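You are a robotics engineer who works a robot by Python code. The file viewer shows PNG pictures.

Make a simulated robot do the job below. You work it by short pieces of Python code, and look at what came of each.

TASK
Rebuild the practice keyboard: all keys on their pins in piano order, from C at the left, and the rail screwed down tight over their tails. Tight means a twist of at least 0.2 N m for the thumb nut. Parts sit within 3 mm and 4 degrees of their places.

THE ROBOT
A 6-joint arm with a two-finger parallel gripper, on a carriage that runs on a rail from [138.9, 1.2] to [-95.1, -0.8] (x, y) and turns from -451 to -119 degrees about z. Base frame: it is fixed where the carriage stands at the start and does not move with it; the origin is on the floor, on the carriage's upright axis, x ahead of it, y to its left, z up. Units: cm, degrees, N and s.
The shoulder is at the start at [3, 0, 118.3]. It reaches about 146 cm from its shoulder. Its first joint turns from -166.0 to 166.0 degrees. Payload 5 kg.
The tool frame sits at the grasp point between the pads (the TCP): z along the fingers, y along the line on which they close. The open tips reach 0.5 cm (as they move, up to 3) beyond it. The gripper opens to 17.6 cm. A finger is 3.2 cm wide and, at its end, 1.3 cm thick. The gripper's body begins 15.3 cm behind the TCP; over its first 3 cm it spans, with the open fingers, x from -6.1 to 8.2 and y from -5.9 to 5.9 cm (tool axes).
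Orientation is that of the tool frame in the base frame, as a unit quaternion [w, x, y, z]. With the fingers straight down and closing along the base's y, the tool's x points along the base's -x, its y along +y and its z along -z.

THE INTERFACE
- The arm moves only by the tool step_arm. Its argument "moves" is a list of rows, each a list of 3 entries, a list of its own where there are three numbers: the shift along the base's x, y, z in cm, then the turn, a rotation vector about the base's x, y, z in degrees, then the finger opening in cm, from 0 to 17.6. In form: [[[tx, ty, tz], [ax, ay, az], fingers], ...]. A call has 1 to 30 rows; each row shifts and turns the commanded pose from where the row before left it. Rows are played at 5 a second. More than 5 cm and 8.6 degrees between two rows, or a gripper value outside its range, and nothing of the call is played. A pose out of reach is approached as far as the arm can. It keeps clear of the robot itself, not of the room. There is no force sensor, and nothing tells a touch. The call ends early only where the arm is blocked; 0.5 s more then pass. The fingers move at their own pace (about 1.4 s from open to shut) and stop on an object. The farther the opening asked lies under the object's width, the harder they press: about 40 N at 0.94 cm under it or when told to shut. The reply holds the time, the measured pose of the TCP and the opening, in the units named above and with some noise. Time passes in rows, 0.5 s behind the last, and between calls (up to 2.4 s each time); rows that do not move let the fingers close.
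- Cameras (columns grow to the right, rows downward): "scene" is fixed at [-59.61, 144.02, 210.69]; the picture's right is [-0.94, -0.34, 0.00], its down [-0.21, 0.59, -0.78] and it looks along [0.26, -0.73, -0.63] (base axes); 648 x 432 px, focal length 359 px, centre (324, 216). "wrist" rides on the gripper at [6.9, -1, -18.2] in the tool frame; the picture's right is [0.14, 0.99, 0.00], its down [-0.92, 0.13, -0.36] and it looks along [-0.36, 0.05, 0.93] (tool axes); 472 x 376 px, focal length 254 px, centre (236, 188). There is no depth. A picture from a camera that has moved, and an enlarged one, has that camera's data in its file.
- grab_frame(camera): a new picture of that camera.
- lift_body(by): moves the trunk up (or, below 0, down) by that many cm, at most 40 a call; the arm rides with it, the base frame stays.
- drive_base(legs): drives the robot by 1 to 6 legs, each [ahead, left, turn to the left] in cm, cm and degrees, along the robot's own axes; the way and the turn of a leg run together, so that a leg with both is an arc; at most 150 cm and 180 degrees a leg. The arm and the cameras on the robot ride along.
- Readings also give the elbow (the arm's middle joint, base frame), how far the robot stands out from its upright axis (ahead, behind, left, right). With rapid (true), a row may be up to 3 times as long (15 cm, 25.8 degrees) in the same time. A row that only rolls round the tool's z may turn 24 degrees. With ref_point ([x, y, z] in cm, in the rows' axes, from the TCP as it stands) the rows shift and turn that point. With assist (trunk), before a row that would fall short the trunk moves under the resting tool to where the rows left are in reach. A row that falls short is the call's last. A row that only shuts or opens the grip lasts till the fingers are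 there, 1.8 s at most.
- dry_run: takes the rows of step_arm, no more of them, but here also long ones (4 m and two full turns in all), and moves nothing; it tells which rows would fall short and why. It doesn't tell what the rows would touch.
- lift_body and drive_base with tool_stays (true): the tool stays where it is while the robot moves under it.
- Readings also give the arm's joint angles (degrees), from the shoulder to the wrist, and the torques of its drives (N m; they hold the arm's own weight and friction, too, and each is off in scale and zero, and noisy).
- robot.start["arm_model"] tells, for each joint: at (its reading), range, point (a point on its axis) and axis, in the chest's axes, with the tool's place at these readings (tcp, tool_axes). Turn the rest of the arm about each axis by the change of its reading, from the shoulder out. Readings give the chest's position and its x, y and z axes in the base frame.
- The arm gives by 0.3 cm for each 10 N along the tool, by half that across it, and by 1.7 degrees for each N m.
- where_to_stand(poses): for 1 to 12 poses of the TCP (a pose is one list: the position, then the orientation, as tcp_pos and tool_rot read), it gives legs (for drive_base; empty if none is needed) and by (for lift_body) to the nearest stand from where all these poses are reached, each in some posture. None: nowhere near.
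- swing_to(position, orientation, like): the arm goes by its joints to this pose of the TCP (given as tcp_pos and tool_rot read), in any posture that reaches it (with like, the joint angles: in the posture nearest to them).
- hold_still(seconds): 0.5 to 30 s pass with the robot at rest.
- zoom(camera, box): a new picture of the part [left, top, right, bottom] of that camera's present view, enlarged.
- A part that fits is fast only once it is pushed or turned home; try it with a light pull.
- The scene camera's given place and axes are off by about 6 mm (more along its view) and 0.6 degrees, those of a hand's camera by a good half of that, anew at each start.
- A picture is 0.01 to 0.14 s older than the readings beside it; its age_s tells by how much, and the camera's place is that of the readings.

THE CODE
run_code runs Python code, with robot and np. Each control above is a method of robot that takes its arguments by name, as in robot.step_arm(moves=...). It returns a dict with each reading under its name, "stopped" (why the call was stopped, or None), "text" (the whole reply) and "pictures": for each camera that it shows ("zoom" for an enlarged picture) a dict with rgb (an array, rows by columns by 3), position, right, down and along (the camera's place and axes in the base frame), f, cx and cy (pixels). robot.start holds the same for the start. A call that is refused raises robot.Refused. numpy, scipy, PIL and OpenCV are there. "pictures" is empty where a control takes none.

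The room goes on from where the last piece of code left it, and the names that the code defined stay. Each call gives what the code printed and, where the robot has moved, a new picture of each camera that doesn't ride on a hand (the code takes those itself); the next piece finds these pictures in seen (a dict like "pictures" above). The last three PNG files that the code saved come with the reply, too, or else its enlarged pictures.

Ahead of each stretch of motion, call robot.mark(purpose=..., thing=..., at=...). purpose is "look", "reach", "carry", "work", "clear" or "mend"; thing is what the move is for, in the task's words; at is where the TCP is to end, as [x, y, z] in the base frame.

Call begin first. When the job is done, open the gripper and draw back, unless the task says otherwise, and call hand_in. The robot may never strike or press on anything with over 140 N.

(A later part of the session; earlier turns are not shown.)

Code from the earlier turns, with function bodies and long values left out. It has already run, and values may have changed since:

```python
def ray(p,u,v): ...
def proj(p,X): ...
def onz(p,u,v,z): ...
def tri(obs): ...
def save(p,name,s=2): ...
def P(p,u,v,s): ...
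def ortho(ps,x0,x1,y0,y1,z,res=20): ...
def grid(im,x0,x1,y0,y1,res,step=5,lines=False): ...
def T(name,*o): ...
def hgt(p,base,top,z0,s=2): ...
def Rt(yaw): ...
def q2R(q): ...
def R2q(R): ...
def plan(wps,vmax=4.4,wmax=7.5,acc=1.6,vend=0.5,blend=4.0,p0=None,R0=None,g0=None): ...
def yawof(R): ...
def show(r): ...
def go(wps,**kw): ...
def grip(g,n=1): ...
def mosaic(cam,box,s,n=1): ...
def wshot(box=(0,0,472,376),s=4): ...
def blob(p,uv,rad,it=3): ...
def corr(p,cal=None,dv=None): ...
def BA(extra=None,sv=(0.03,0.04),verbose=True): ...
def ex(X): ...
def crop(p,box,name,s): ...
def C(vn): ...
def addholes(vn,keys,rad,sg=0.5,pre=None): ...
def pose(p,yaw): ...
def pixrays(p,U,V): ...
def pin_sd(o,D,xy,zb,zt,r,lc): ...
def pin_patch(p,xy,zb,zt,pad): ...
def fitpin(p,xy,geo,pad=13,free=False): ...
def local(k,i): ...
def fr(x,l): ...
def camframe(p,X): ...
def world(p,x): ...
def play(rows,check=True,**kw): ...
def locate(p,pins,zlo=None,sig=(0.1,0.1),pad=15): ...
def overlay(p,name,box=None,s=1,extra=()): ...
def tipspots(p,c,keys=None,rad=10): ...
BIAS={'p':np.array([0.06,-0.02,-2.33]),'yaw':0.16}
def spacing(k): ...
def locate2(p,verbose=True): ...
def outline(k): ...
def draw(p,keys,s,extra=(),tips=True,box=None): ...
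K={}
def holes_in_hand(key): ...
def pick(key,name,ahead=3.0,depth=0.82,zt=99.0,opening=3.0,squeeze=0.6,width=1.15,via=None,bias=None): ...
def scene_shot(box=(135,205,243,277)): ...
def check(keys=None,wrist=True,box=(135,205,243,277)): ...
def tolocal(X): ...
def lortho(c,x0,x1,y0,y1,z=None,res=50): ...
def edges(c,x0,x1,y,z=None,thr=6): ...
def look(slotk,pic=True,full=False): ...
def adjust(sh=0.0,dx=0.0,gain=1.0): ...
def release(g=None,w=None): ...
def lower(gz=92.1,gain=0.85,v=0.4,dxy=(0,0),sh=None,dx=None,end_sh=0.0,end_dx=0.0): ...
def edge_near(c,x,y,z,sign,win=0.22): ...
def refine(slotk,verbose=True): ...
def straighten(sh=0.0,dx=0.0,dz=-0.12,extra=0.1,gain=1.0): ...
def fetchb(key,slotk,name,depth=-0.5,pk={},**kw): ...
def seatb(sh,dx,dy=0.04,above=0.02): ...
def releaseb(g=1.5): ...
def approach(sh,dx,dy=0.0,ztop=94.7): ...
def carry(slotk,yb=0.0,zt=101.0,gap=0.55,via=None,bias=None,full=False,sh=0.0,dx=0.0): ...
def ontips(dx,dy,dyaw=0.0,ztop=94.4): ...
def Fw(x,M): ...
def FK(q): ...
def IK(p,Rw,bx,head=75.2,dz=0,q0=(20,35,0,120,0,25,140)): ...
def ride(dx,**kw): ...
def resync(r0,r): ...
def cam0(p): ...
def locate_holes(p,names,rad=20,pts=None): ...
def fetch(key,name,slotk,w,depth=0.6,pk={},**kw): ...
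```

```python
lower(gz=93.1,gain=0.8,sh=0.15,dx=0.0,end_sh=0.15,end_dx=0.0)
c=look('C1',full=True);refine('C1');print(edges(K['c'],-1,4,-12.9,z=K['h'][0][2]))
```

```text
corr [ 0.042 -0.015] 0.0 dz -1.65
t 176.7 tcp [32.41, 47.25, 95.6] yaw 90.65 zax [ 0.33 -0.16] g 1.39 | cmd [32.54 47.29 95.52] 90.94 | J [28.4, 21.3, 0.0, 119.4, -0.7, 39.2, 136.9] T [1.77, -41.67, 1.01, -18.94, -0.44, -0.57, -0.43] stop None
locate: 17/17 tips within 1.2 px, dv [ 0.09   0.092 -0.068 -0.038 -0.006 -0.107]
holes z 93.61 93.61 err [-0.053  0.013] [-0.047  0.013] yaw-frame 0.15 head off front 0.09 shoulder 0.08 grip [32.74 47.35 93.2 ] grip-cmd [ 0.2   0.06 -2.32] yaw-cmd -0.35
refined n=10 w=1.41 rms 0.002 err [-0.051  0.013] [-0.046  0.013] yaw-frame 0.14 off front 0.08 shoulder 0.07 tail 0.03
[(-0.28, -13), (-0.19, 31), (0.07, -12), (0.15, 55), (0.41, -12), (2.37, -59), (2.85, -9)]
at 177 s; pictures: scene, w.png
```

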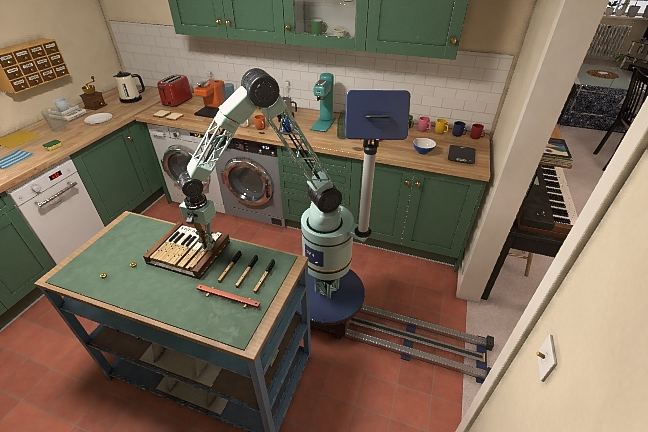

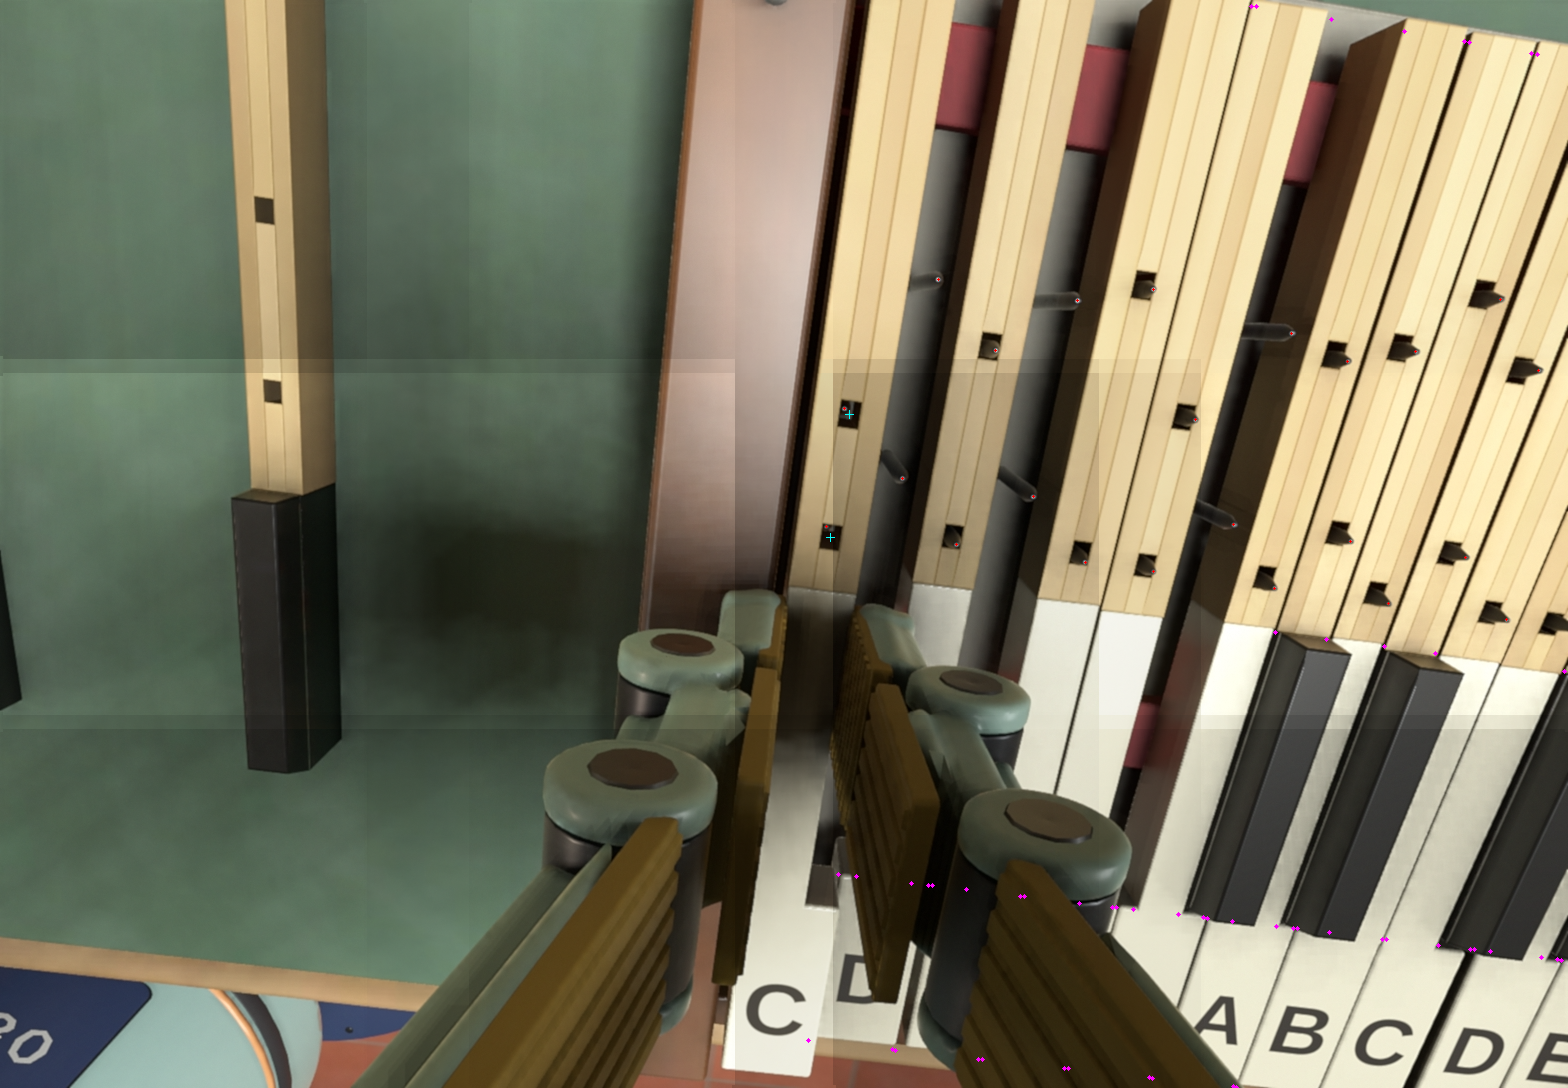

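```python
release(w=1.4);check()
for y in(-13.0,-8,-6,-2,2,5,8): print(y,edges(K['c2'],-0.5,11.2,y,thr=28))
```

```text
t 177.7 tcp [32.41, 47.26, 95.6] yaw 90.65 zax [ 0.33 -0.16] g 1.51 | cmd [32.54 47.29 95.52] 90.94 | J [28.4, 21.3, 0.0, 119.3, -0.7, 39.3, 136.9] T [0.23, -42.49, 1.55, -18.15, -0.49, -0.59, -0.46] stop None
locate: 15/16 tips within 1.2 px, dv [ 0.091  0.09  -0.076 -0.005  0.005 -0.114]
grip [32.74 47.36 93.19] grip-cmd [ 0.2   0.07 -2.33]
-13.0 [(0.08, 43), (2.31, -71), (2.48, 57), (4.71, -73), (4.96, 55), (5.42, -36)]
-8 [(0.22, 66), (1.46, -71), (9.59, -37), (9.98, 57), (11.12, -69)]
-6 [(1.45, -34), (8.61, -57), (9.06, 28), (9.96, 52), (11.12, -73)]
-2 [(1.45, -39), (4.21, -48), (5.68, 70), (7.08, -91), (7.16, 83), (8.55, -88), (9.94, 70), (11.1, -80)]
2 [(-0.3, -36), (-0.12, -42), (0.03, 50), (1.43, -29), (2.83, 71), (4.21, -39), (5.62, 73), (7.04, -83), (7.11, 71), (8.52, -78), (9.91, 78), (11.09, -92), (11.15, 77)]
5 [(-0.3, -38), (-0.12, -46), (0.02, 62), (1.43, -54), (2.83, 79), (4.2, -54), (5.11, -28), (5.59, 73), (7.01, -83), (7.07, 68), (8.48, -84), (9.89, 73), (10.29, -39), (10.7, 34), (11.07, -88), (11.15, 73)]
8 [(-0.3, -31), (-0.12, -47), (0.01, 64), (1.43, -54), (2.81, 79), (4.17, -52), (5.55, 67), (6.97, -79), (7.03, 66), (8.44, -60), (9.88, 66), (11.05, -91), (11.14, 78)]
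at 178 s; pictures: scene, s.png, w.png
```

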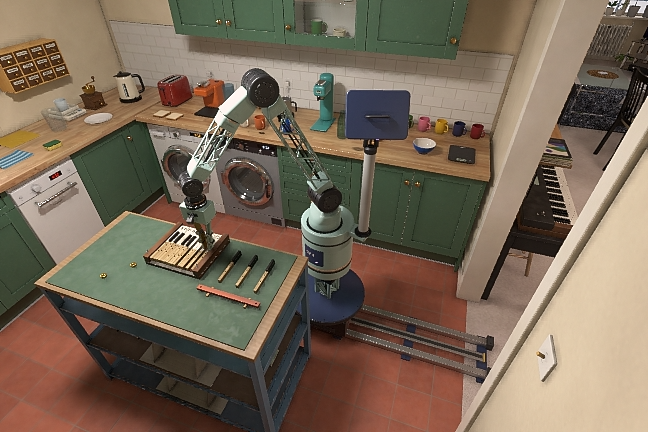

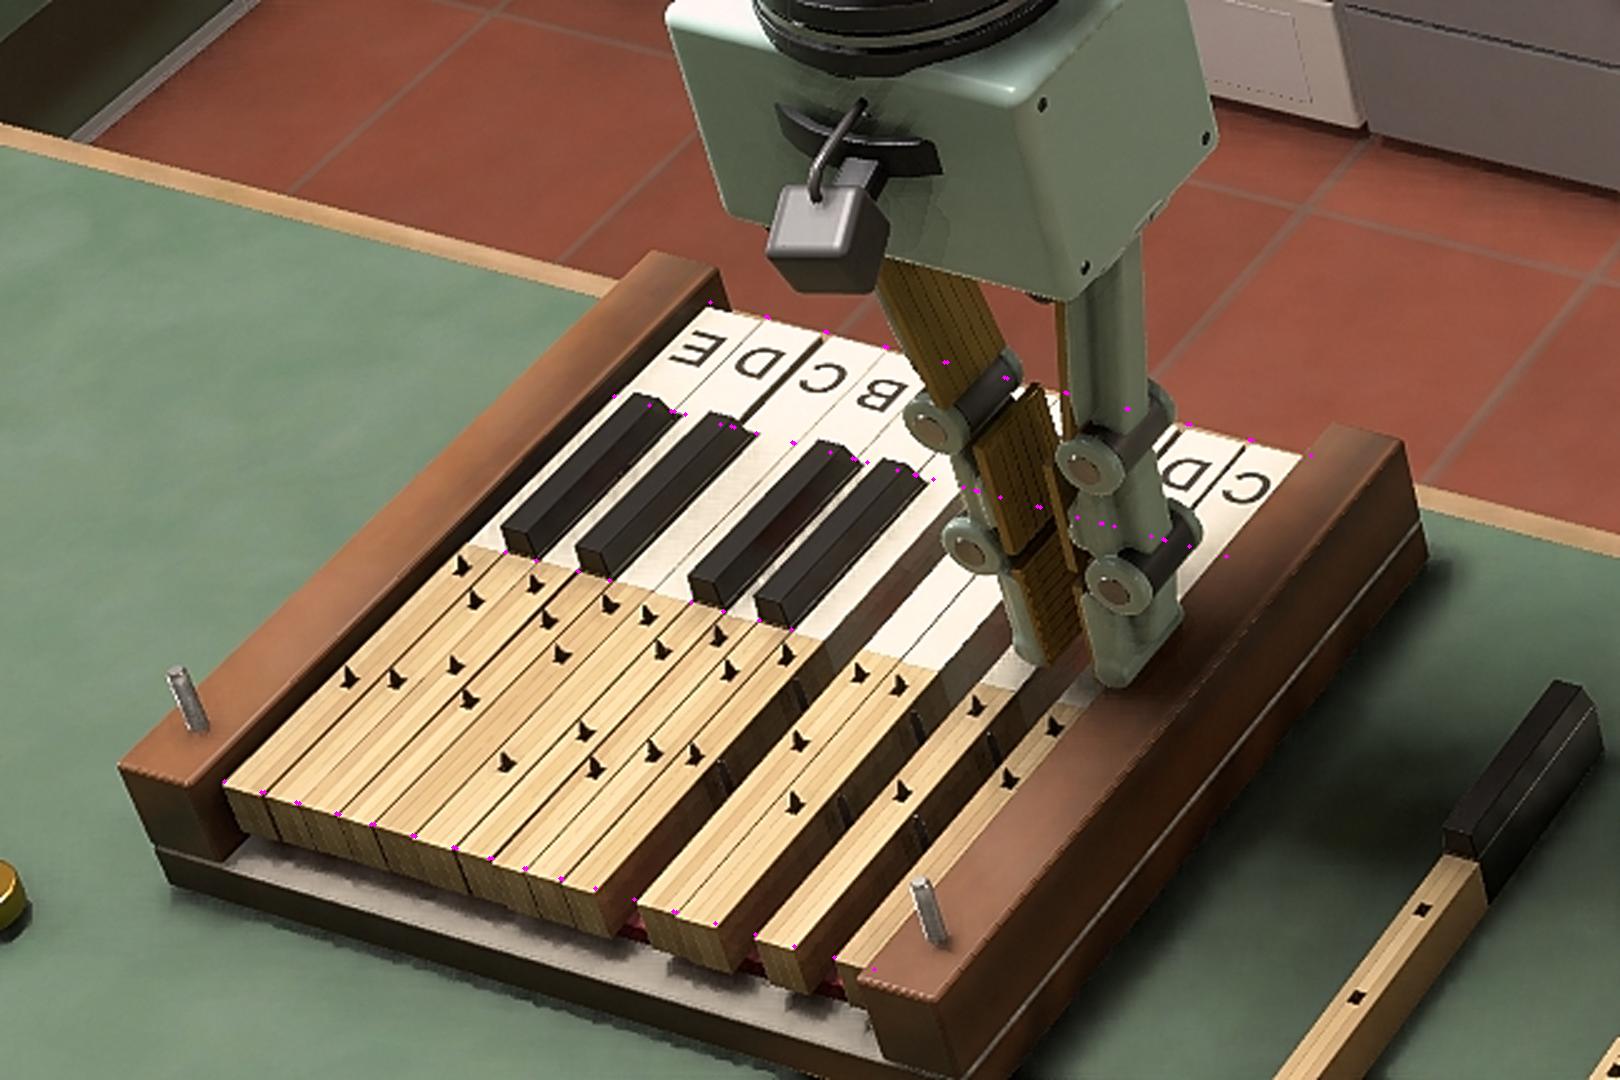

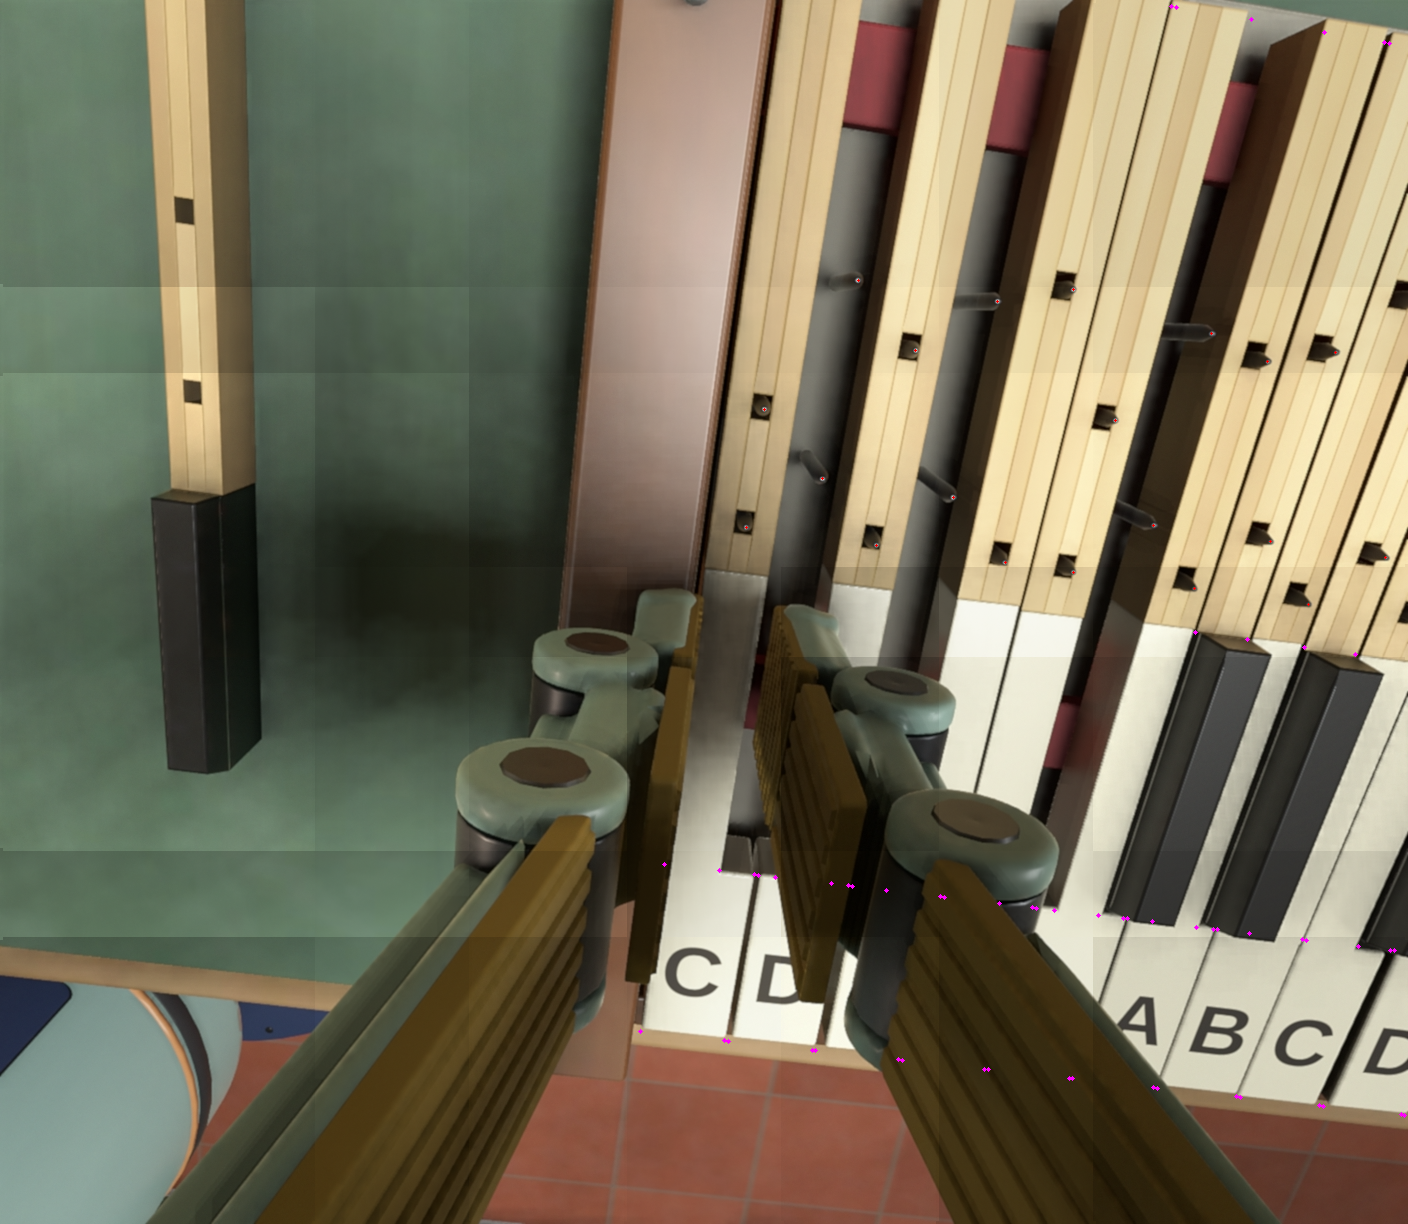

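```python
BIAS['p']=np.array([0.17,0.06,-2.38])
c=fetchb('k4','F#','black key for F sharp',depth=-0.72,yb=-0.4,sh=0.45,dx=0.0,full=True,pk=dict(zt=99.5))
```

```text
t 179.9 tcp [19.67, 46.82, 92.18] yaw 90.65 zax [ 0.24 -0.24] g 2.89 | cmd [19.61 46.8  92.35] 90.66 | J [18.6, 18.5, 0.0, 130.7, -0.7, 30.8, 146.8] T [0.32, -38.18, 1.81, -15.59, -0.56, -0.49, -0.3] stop None
t 180.7 tcp [19.67, 46.8, 92.21] yaw 90.49 zax [ 0.24 -0.24] g 1.09 | cmd [19.61 46.8  92.35] 90.66 | J [18.5, 18.4, 0.0, 130.7, -0.7, 30.8, 146.9] T [-0.11, -36.76, 1.64, -16.69, -0.78, -0.63, -0.44] stop None
k4 scale 0.9967 hole0-grip [-0.05   4.043 -0.585] yaw 90.36 moved [ 0.09 -0.12  0.07]
t 183.9 tcp [40.84, 47.46, 98.07] yaw 91.13 zax [ 0.33 -0.16] g 1.09 | cmd [41.04 47.51 98.18] 91.29 | J [33.6, 23.9, 0.0, 110.4, -0.6, 45.5, 131.1] T [1.35, -48.59, 0.26, -18.41, -0.63, -0.58, -0.37] stop None
locate: 28/30 tips within 1.2 px, dv [ 0.143  0.046  0.051 -0.049 -0.002  0.056]
holes z 95.22 95.21 err [-0.014  0.054] [0.019 0.055] yaw-frame 0.50 head off front 0.13 shoulder 0.09 grip [41.21 47.52 95.81] grip-cmd [ 0.17  0.01 -2.37] yaw-cmd -0.35
refine failed []
at 184 s; pictures: scene, w.png
```

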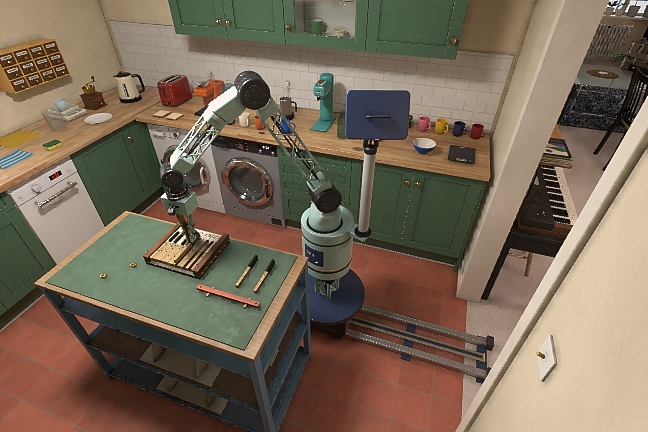

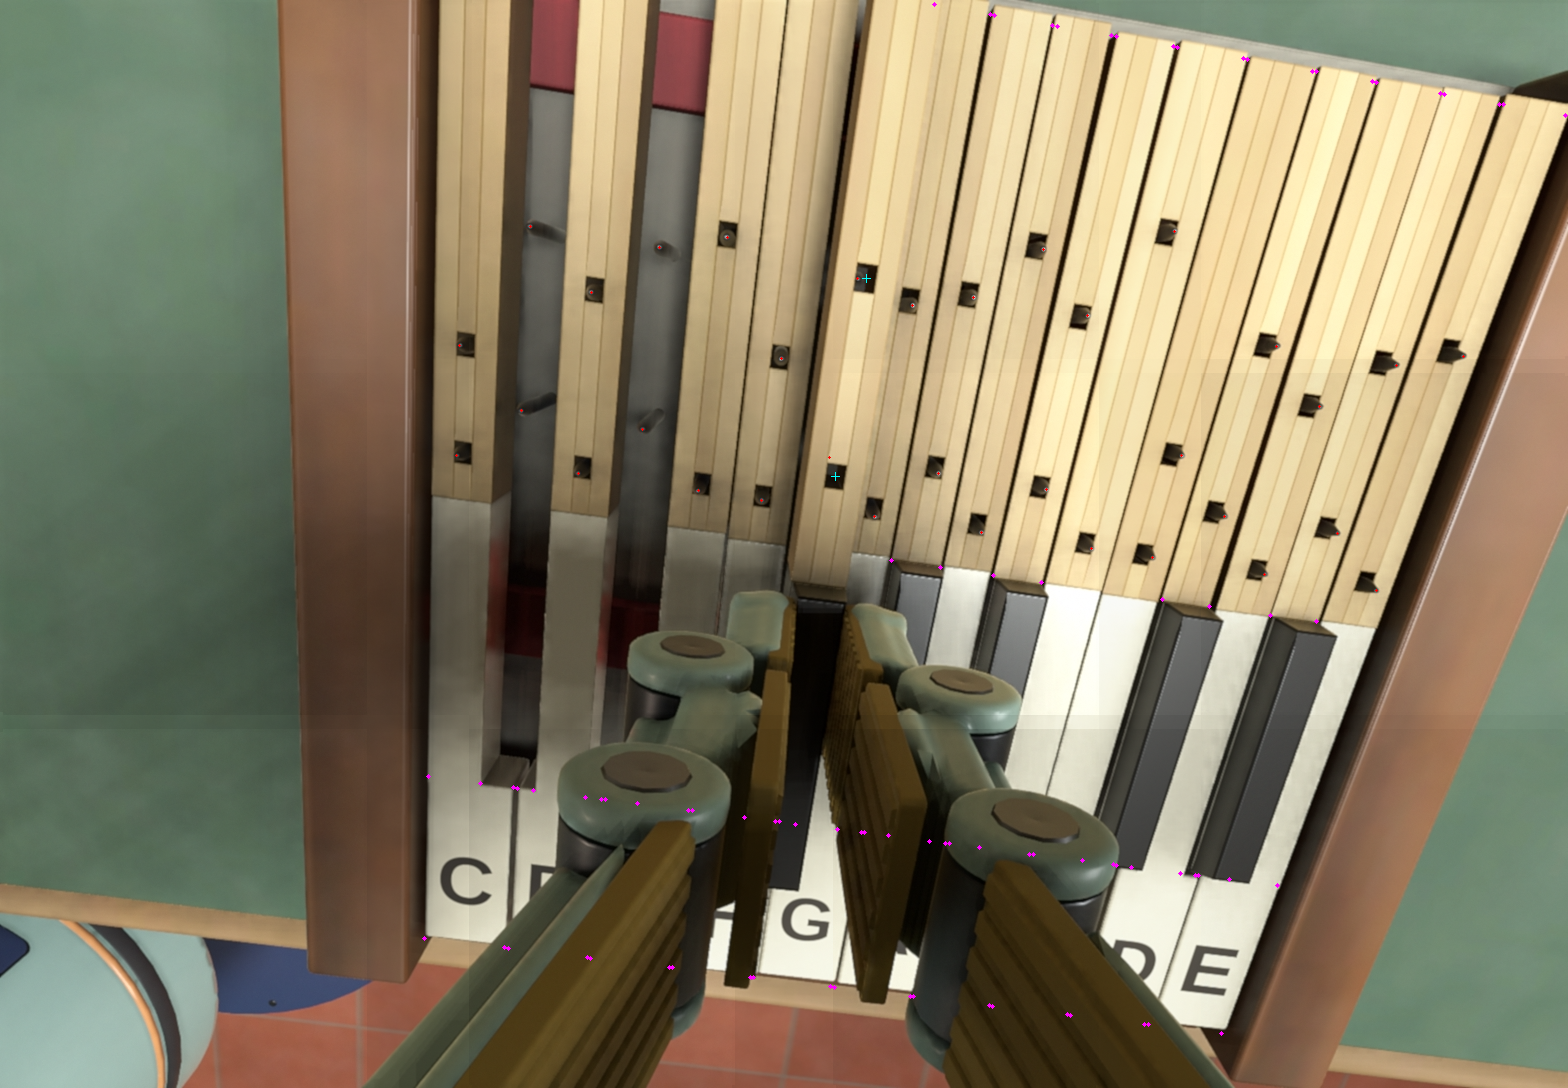

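```python
def leftface():
    c=K['c'];h=K['h'];l=tolocal(np.array(h));xc=lambda y:l[0,0]+(l[1,0]-l[0,0])*(y-l[0,1])/(l[1,1]-l[0,1])
    for y in(0,3,6,8):
        x=xc(y)-K['w']/2
        print(y,'expect %.2f'%x,'top',edges(c,x-0.35,x+0.25,y,z=h[0][2],thr=5),'bottom',edges(c,x-0.25,x+0.35,y,z=h[0][2]-2,thr=5))
leftface()
crop(K['c'],(760,200,940,620),'c1.png',3)
```

```text
0 expect 8.62 top [(np.float64(8.41), -29), (np.float64(8.48), 32), (np.float64(8.63), 25)] bottom [(np.float64(8.48), -29), (np.float64(8.56), 33), (np.float64(8.73), 25)]
3 expect 8.60 top [(np.float64(8.36), -37), (np.float64(8.45), 34), (np.float64(8.59), 50)] bottom [(np.float64(8.43), -35), (np.float64(8.53), 32), (np.float64(8.69), 47)]
6 expect 8.57 top [(np.float64(8.33), -51), (np.float64(8.43), 39), (np.float64(8.57), 58)] bottom [(np.float64(8.4), -50), (np.float64(8.5), 37), (np.float64(8.66), 53)]
8 expect 8.55 top [(np.float64(8.3), -57), (np.float64(8.4), 42), (np.float64(8.55), 62)] bottom [(np.float64(8.37), -55), (np.float64(8.48), 40), (np.float64(8.64), 58)]
at 184 s; pictures: c1.png
```

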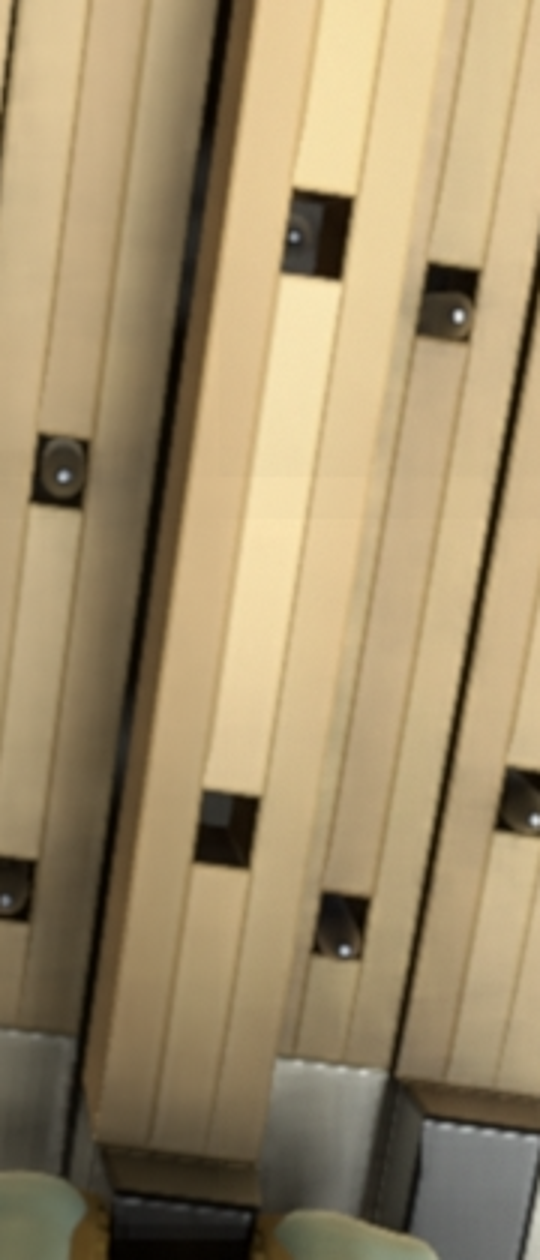

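```python
lower(gz=93.55,gain=0.9,sh=0.5,dx=0.05,end_sh=0.5,end_dx=0.04,dxy=(0,0.04))
c=look('F#',full=True);refine('F#')
```

```text
corr [0.047 0.089] 0.0 dz -2.26
t 185.9 tcp [41.09, 47.64, 95.94] yaw 91.13 zax [0.32 0.  ] g 1.09 | cmd [41.07 47.6  95.92] 91.29 | J [33.5, 25.2, 0.0, 111.3, -0.5, 43.2, 131.1] T [-0.68, -48.05, 1.65, -19.45, -0.36, -0.88, -0.41] stop None
locate: 30/30 tips within 1.2 px, dv [-0.022  0.042  0.004 -0.014 -0.024 -0.026]
holes z 93.04 93.04 err [-0.055 -0.101] [-0.019 -0.101] yaw-frame 0.54 head off front 0.18 shoulder 0.14 grip [41.25 47.68 93.63] grip-cmd [ 0.18  0.07 -2.28] yaw-cmd -0.31
refined n=10 w=1.20 rms 0.002 err [-0.052 -0.101] [-0.012 -0.101] yaw-frame 0.60 off front 0.21 shoulder 0.16 tail -0.04
at 186 s; pictures: scene, w.png
```

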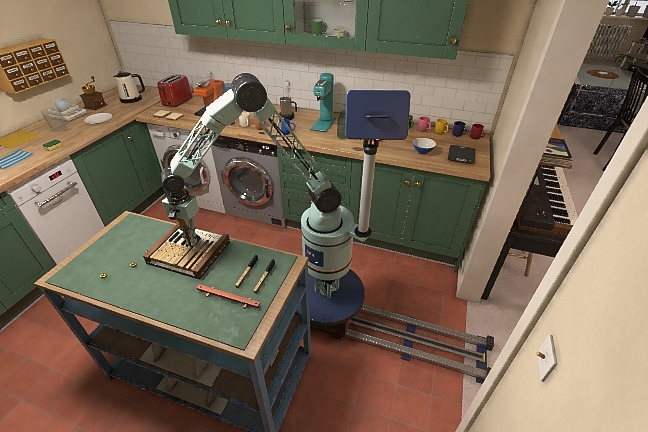

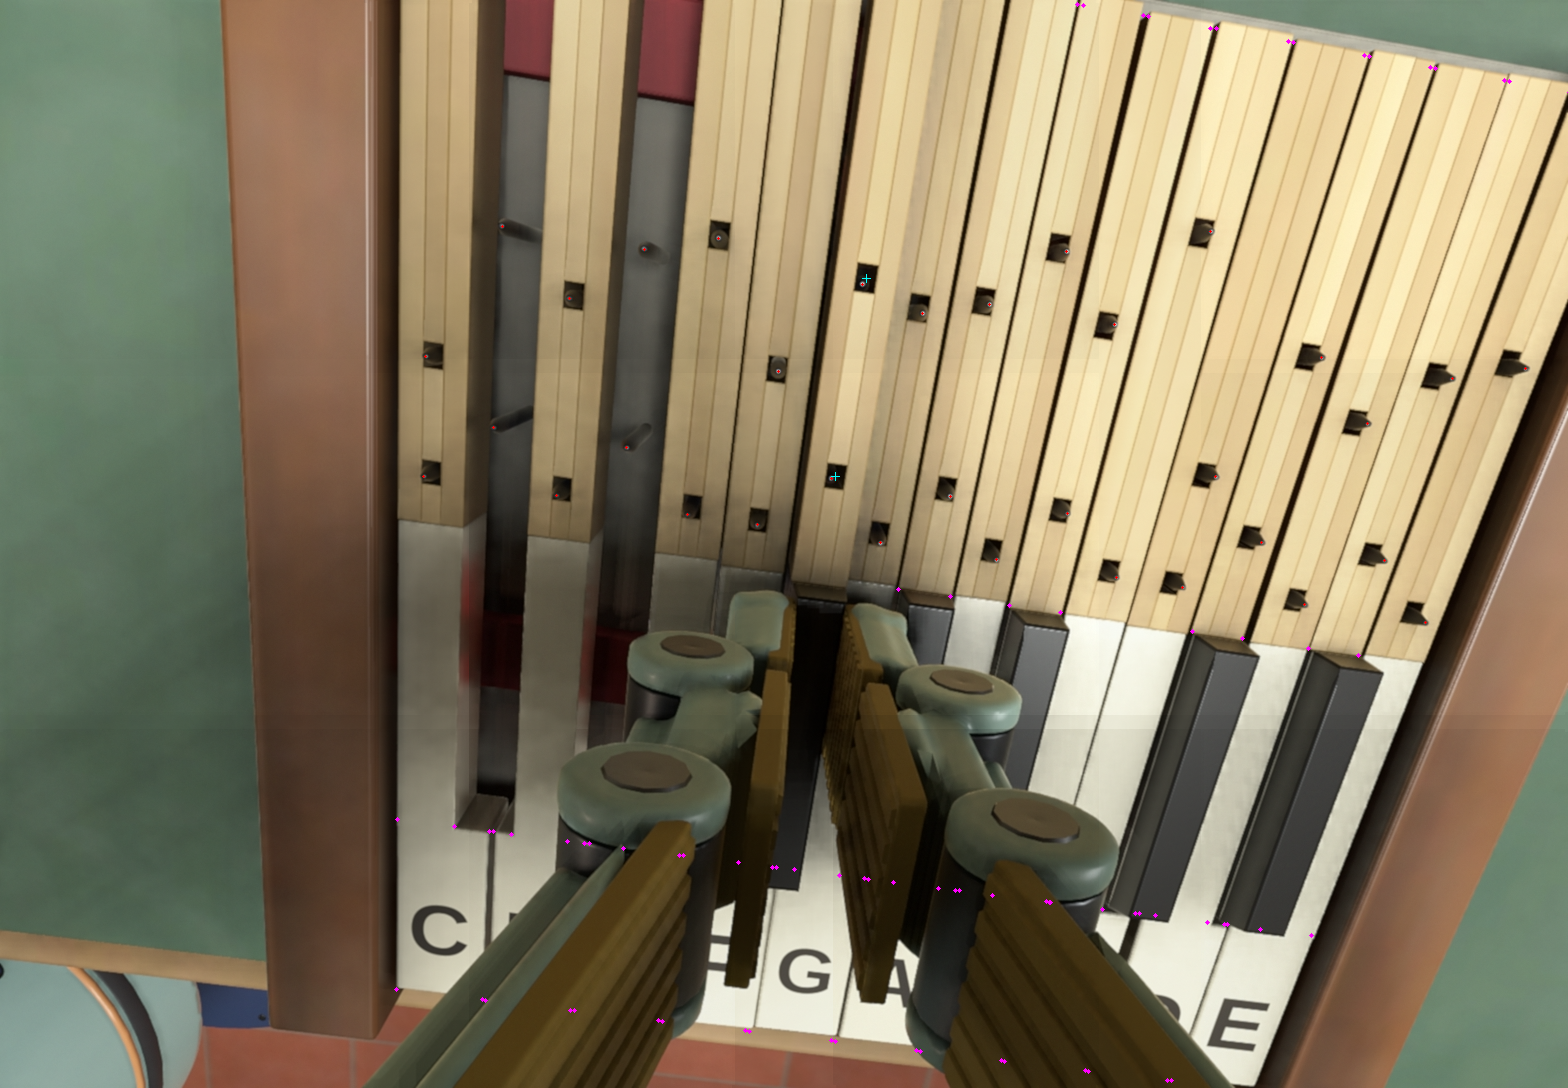

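```python
release(w=1.15);check()
for y in(-8,-2,2,5,8): print(y,edges(K['c2'],1,7.5,y,thr=28))
```

```text
t 186.5 tcp [41.09, 47.65, 95.93] yaw 91.13 zax [ 0.33 -0.16] g 1.27 | cmd [41.07 47.6  95.92] 91.29 | J [33.5, 25.2, 0.0, 111.3, -0.6, 43.3, 131.1] T [-0.63, -49.84, 1.35, -18.9, -0.64, -0.52, -0.24] stop None
locate: 29/31 tips within 1.2 px, dv [-0.013  0.046  0.002 -0.007  0.033 -0.023]
grip [41.26 47.69 93.62] grip-cmd [ 0.19  0.08 -2.29]
-8 [(1.45, -37), (2.88, 50), (3.67, -55)]
-2 [(2.83, 37), (5.66, 39)]
2 [(1.41, -34), (2.83, 34), (4.17, -37), (5.61, 51), (7.03, -62), (7.08, 50)]
5 [(1.41, -51), (2.8, 41), (4.17, -52), (5.58, 53), (6.99, -76), (7.04, 62)]
8 [(1.4, -54), (2.79, 54), (4.15, -59), (5.53, 65), (6.95, -85), (7.0, 70)]
at 187 s; pictures: scene, s.png, w.png
```

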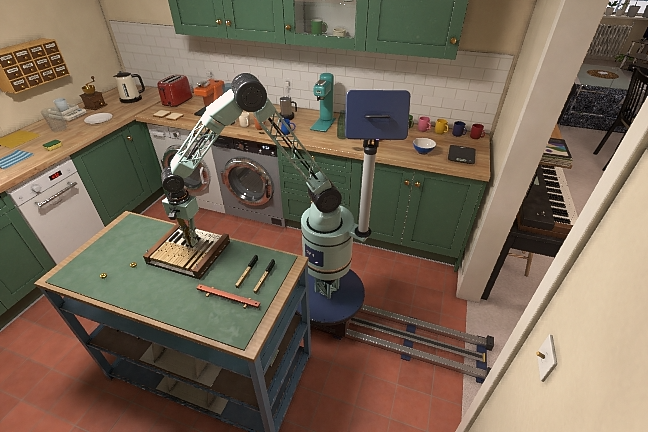

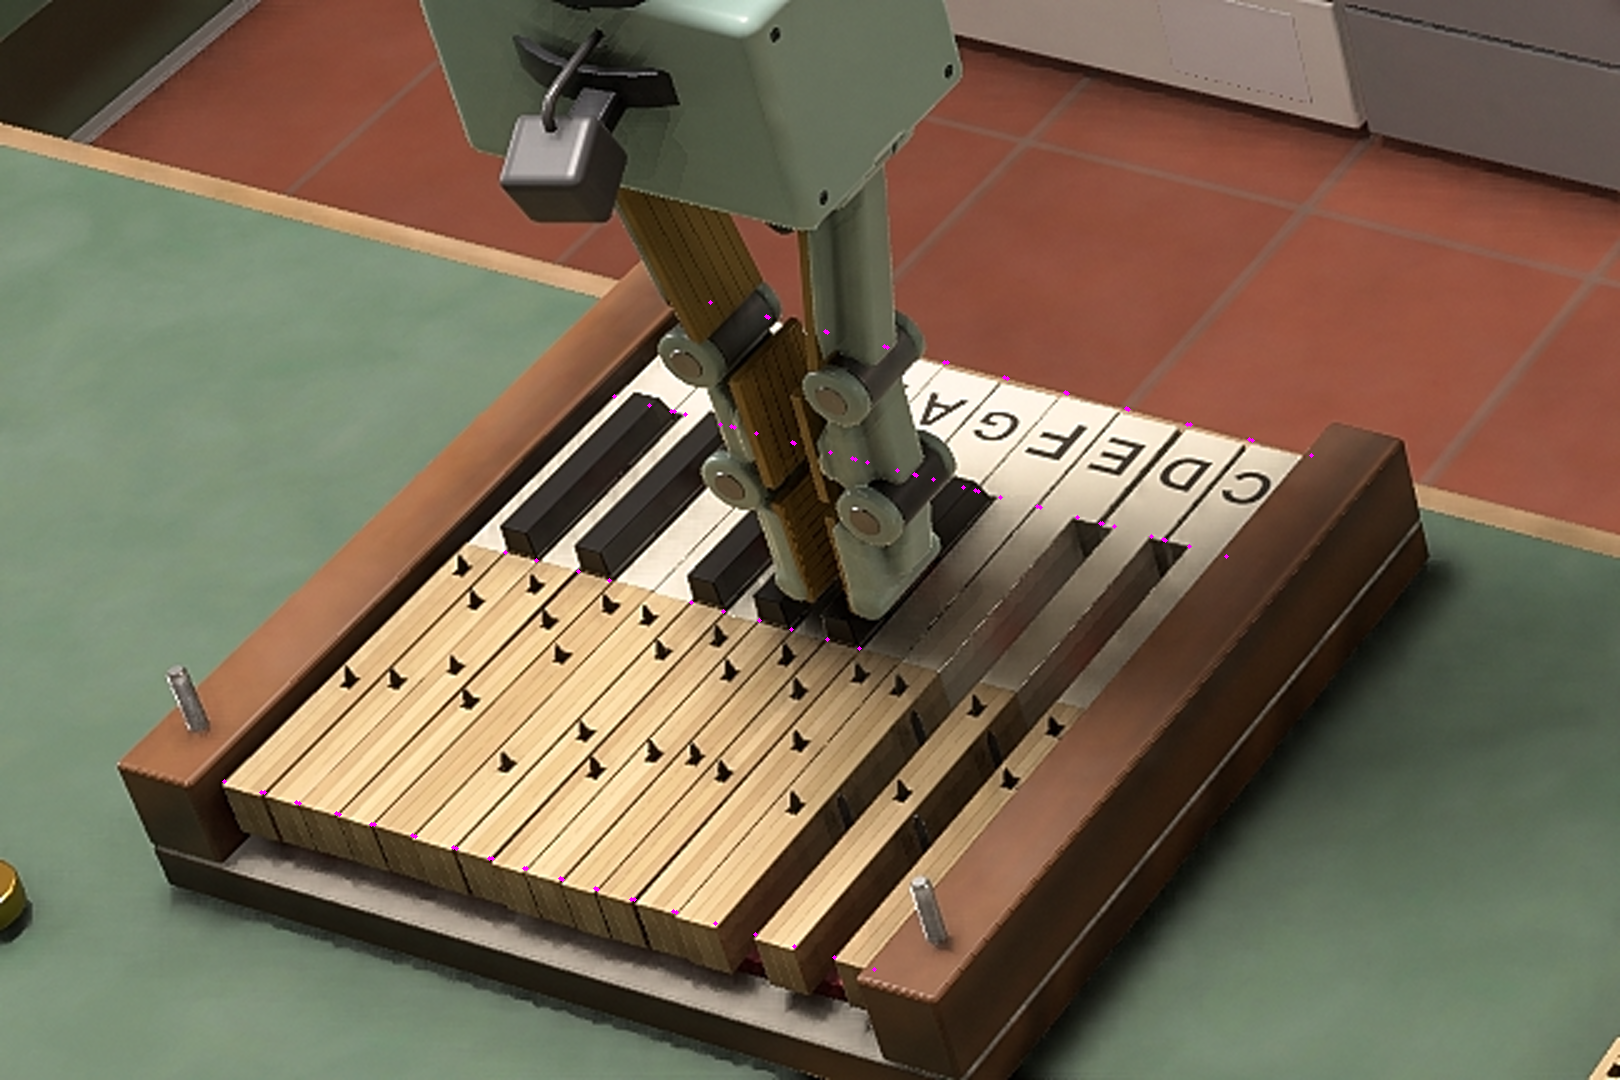

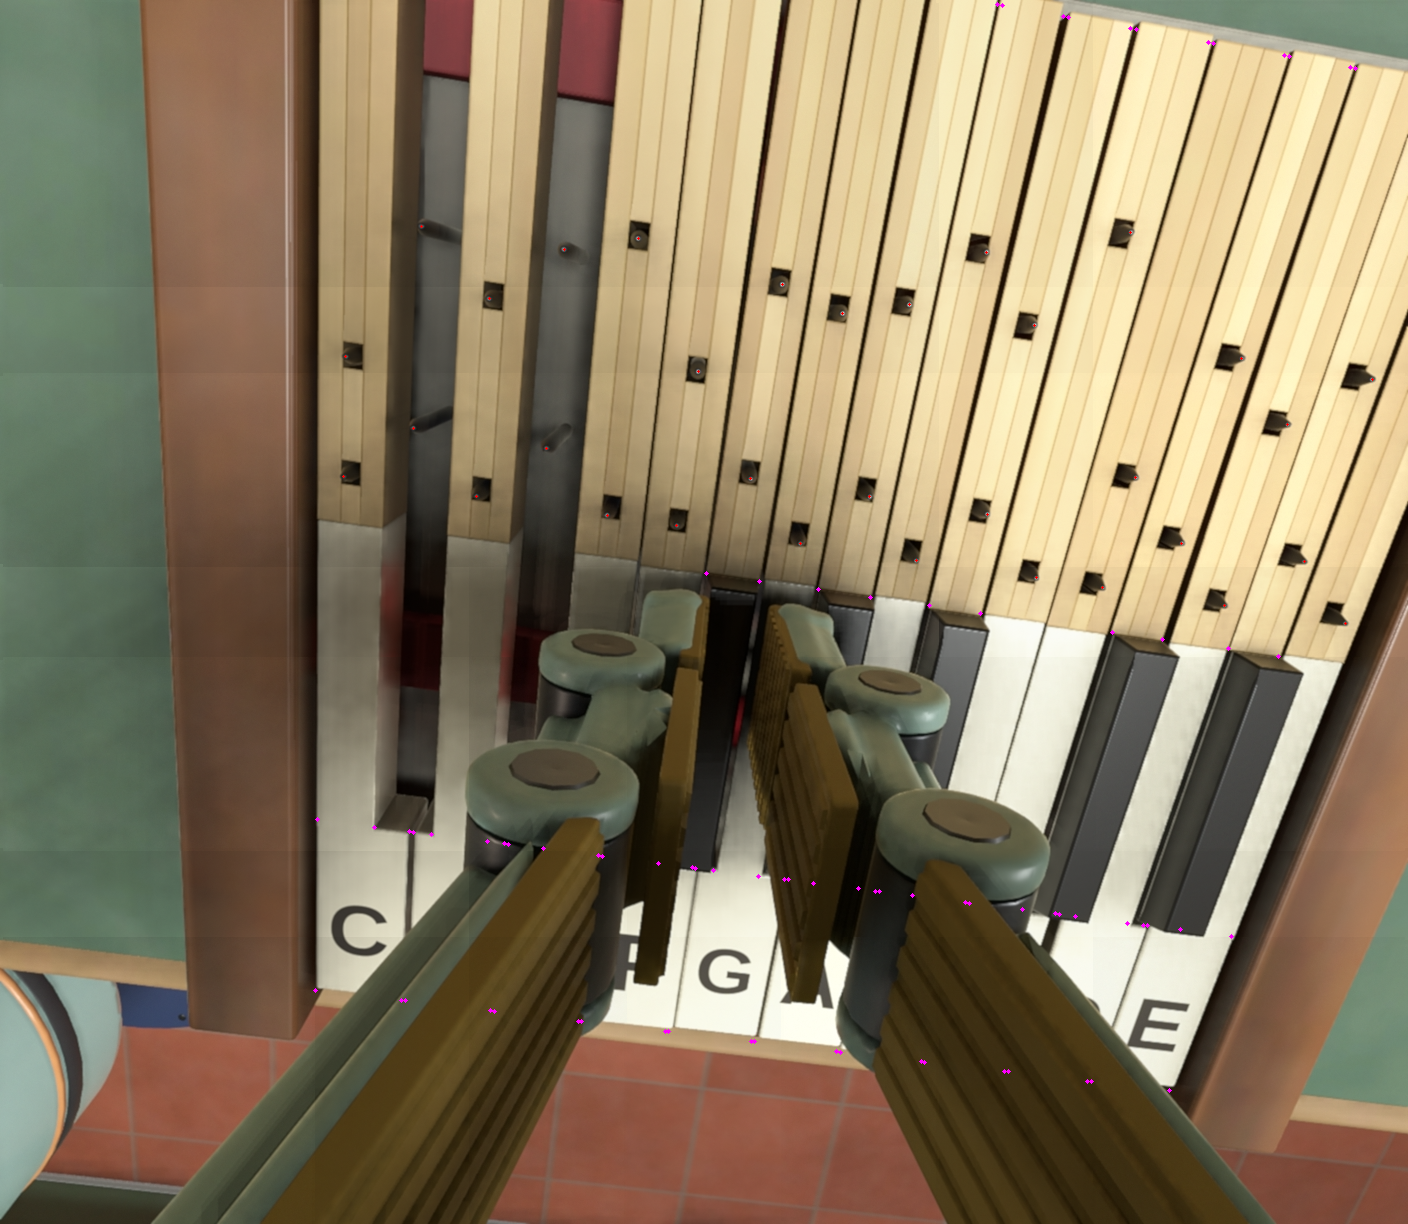

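```python
c=fetchb('k5','D#1','black key for lower D sharp',depth=-0.68,yb=-0.35,sh=0.45,dx=-0.005,full=True,pk=dict(zt=99.5,bias=np.array([0.22,0.04,-2.38])));leftface()
```

```text
t 189.6 tcp [10.68, 46.71, 92.33] yaw 90.32 zax [ 0.41 -0.4 ] g 2.97 | cmd [10.76 46.75 92.31] 90.59 | J [9.6, 15.7, 0.0, 135.6, -1.1, 28.9, 156.3] T [0.81, -31.17, 0.22, -15.61, -0.63, -0.31, -0.49] stop None
t 190.3 tcp [10.69, 46.73, 92.29] yaw 90.32 zax [ 0.41 -0.4 ] g 1.02 | cmd [10.76 46.75 92.31] 90.59 | J [9.6, 15.8, 0.0, 135.6, -1.1, 28.8, 156.3] T [0.81, -31.65, 1.48, -14.16, -0.65, -0.39, -0.25] stop None
k5 scale 0.9975 hole0-grip [-4.000e-03  4.095e+00 -6.680e-01] yaw 90.42 moved [-0.05 -0.1   0.05]
t 193.8 tcp [36.6, 47.44, 98.2] yaw 91.13 zax [ 0.41 -0.4 ] g 1.02 | cmd [36.68 47.43 98.26] 91.24 | J [31.0, 21.5, 0.0, 114.4, -0.7, 44.0, 133.8] T [1.15, -43.78, 1.87, -19.94, -0.44, -0.55, -0.35] stop None
locate: 20/24 tips within 1.2 px, dv [-0.08  -0.025  0.004 -0.062  0.025  0.028]
holes z 95.26 95.27 err [0.121 0.104] [0.163 0.104] yaw-frame 0.63 head off front 0.03 shoulder -0.03 grip [36.74 47.38 95.92] grip-cmd [ 0.05 -0.04 -2.33] yaw-cmd -0.17
refined n=8 w=1.20 rms 0.002 err [0.129 0.104] [0.166 0.104] yaw-frame 0.56 off front -0.00 shoulder -0.05 tail -0.23
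0 expect 4.18 top [(np.float64(4.06), -15), (np.float64(4.2), 34)] bottom [(np.float64(4.15), -19), (np.float64(4.29), 39)]
3 expect 4.15 top [(np.float64(3.85), -6), (np.float64(4.05), -17), (np.float64(4.16), 58), (np.float64(4.37), -10)] bottom [(np.float64(3.96), -5), (np.float64(4.13), -14), (np.float64(4.25), 52), (np.float64(4.47), -5)]
6 expect 4.12 top [(np.float64(3.82), -7), (np.float64(4.03), -14), (np.float64(4.13), 65)] bottom [(np.float64(3.92), -5), (np.float64(3.96), -5), (np.float64(4.11), -11), (np.float64(4.22), 64)]
8 expect 4.10 top [(np.float64(3.8), -8), (np.float64(4.02), -22), (np.float64(4.1), 70)] bottom [(np.float64(3.89), -6), (np.float64(4.1), -21), (np.float64(4.2), 66)]
at 194 s; pictures: scene, w.png
```

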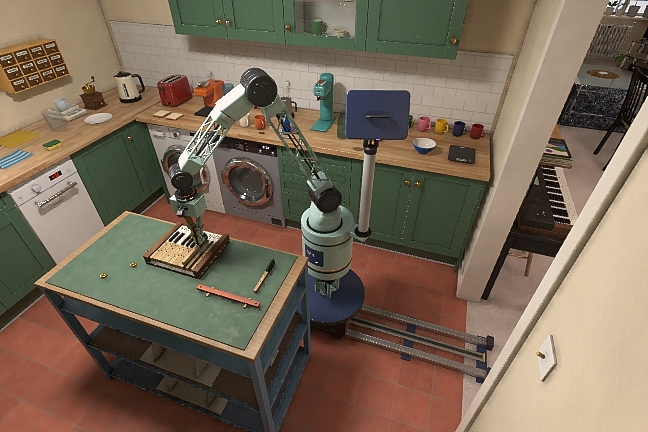

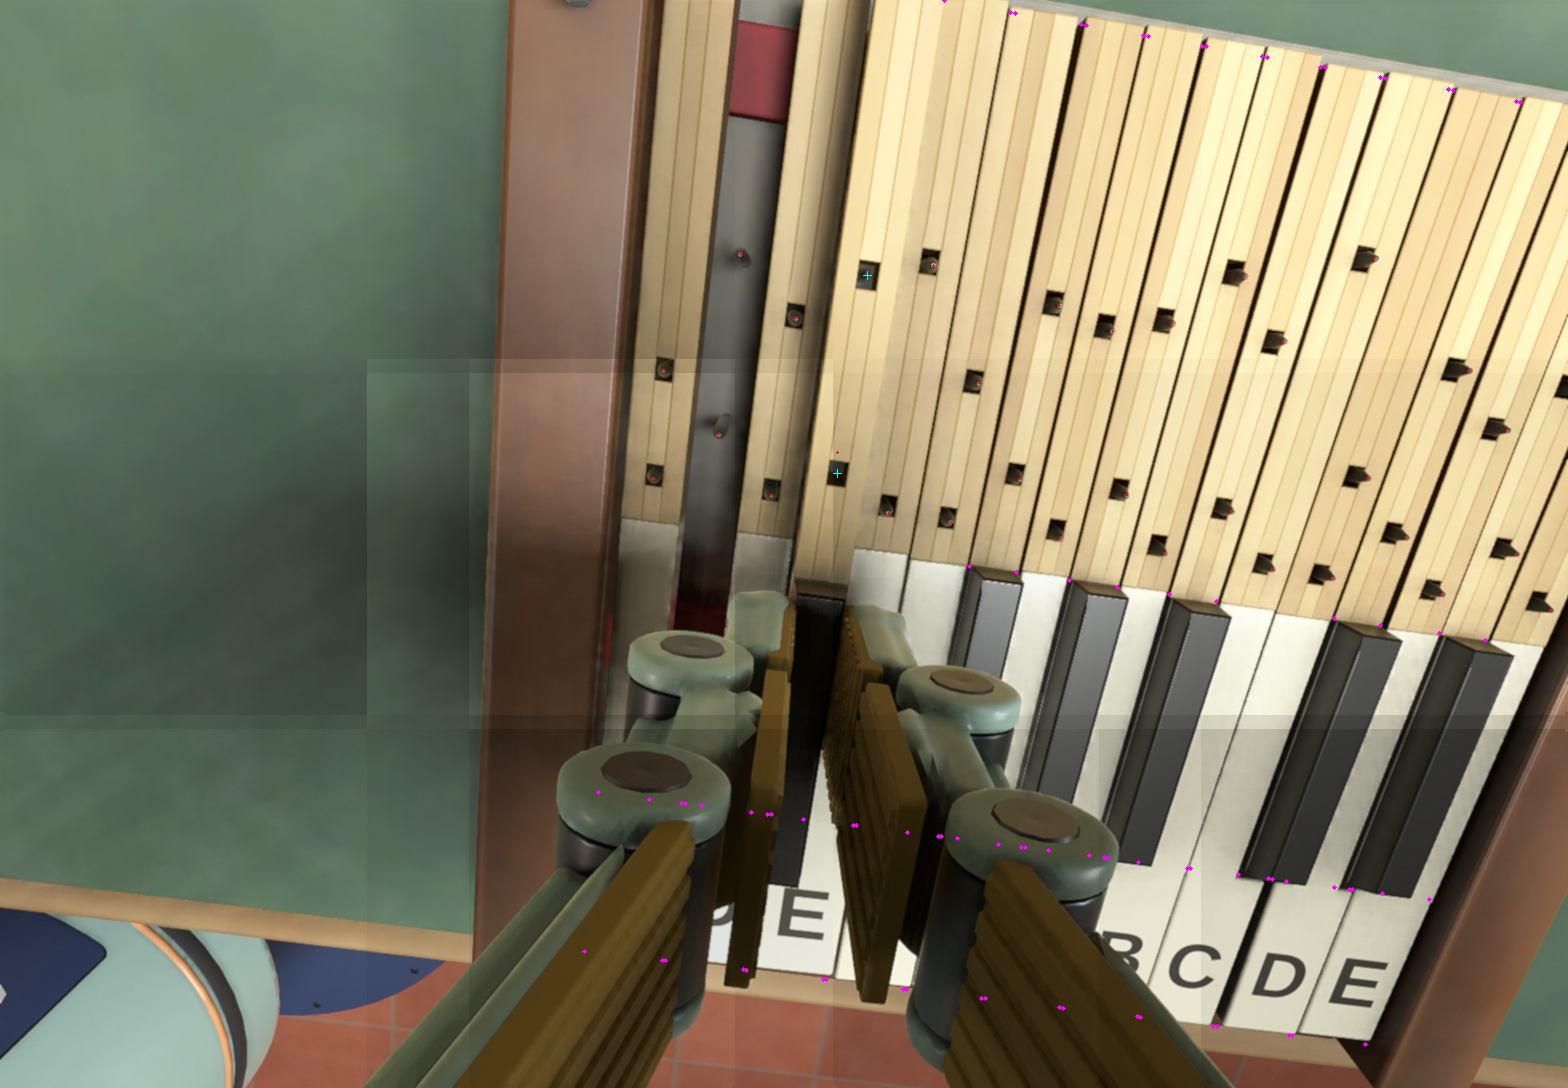

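```python
ontips(0.08,0.09,0.0,ztop=94.42)
if abs(np.mean(K['err'],0)[0])<0.07: seatb(0.5,-0.01,dy=0.05)
```

```text
t 195.2 tcp [36.73, 47.46, 97.24] yaw 91.13 zax [ 0.25 -0.24] g 1.02 | cmd [36.76 47.52 97.42] 91.24 | J [31.0, 22.2, 0.0, 114.6, -0.6, 43.1, 133.7] T [1.25, -45.59, 1.12, -19.39, -0.85, -0.42, -0.5] stop None
locate: 22/29 tips within 1.2 px, dv [-0.002  0.127  0.149  0.097  0.58  -0.038]
holes z 94.46 94.47 err [-0.063 -0.097] [-0.022 -0.097] yaw-frame 0.62 head off front 0.21 shoulder 0.16 grip [36.94 47.58 95.11] grip-cmd [ 0.18  0.07 -2.3 ] yaw-cmd -0.18
refined n=9 w=1.20 rms 0.001 err [-0.057 -0.097] [-0.011 -0.097] yaw-frame 0.69 off front 0.22 shoulder 0.16 tail -0.07
corr [-0.057 -0.032] -0.19 dz -2.39
t 196.9 tcp [36.6, 47.67, 95.13] yaw 91.13 zax [ 0.41 -0.24] g 1.02 | cmd [36.71 47.49 95.03] 91.06 | J [30.9, 23.6, 0.0, 115.8, -0.8, 40.5, 134.0] T [0.18, -41.21, 0.3, -15.55, -0.43, 0.3, -0.61] stop None
locate: 23/23 tips within 1.2 px, dv [ 0.041 -0.096 -0.027 -0.037  0.032  0.039]
holes z 92.12 92.13 err [ 0.019 -0.091] [ 0.061 -0.09 ] yaw-frame 0.63 head off front 0.13 shoulder 0.07 grip [36.85 47.58 92.78] grip-cmd [ 0.15  0.09 -2.25] yaw-cmd 0.01
refined n=10 w=1.22 rms 0.001 err [ 0.013 -0.091] [ 0.053 -0.09 ] yaw-frame 0.61 off front 0.13 shoulder 0.08 tail -0.12
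at 197 s; pictures: scene, w.png
```

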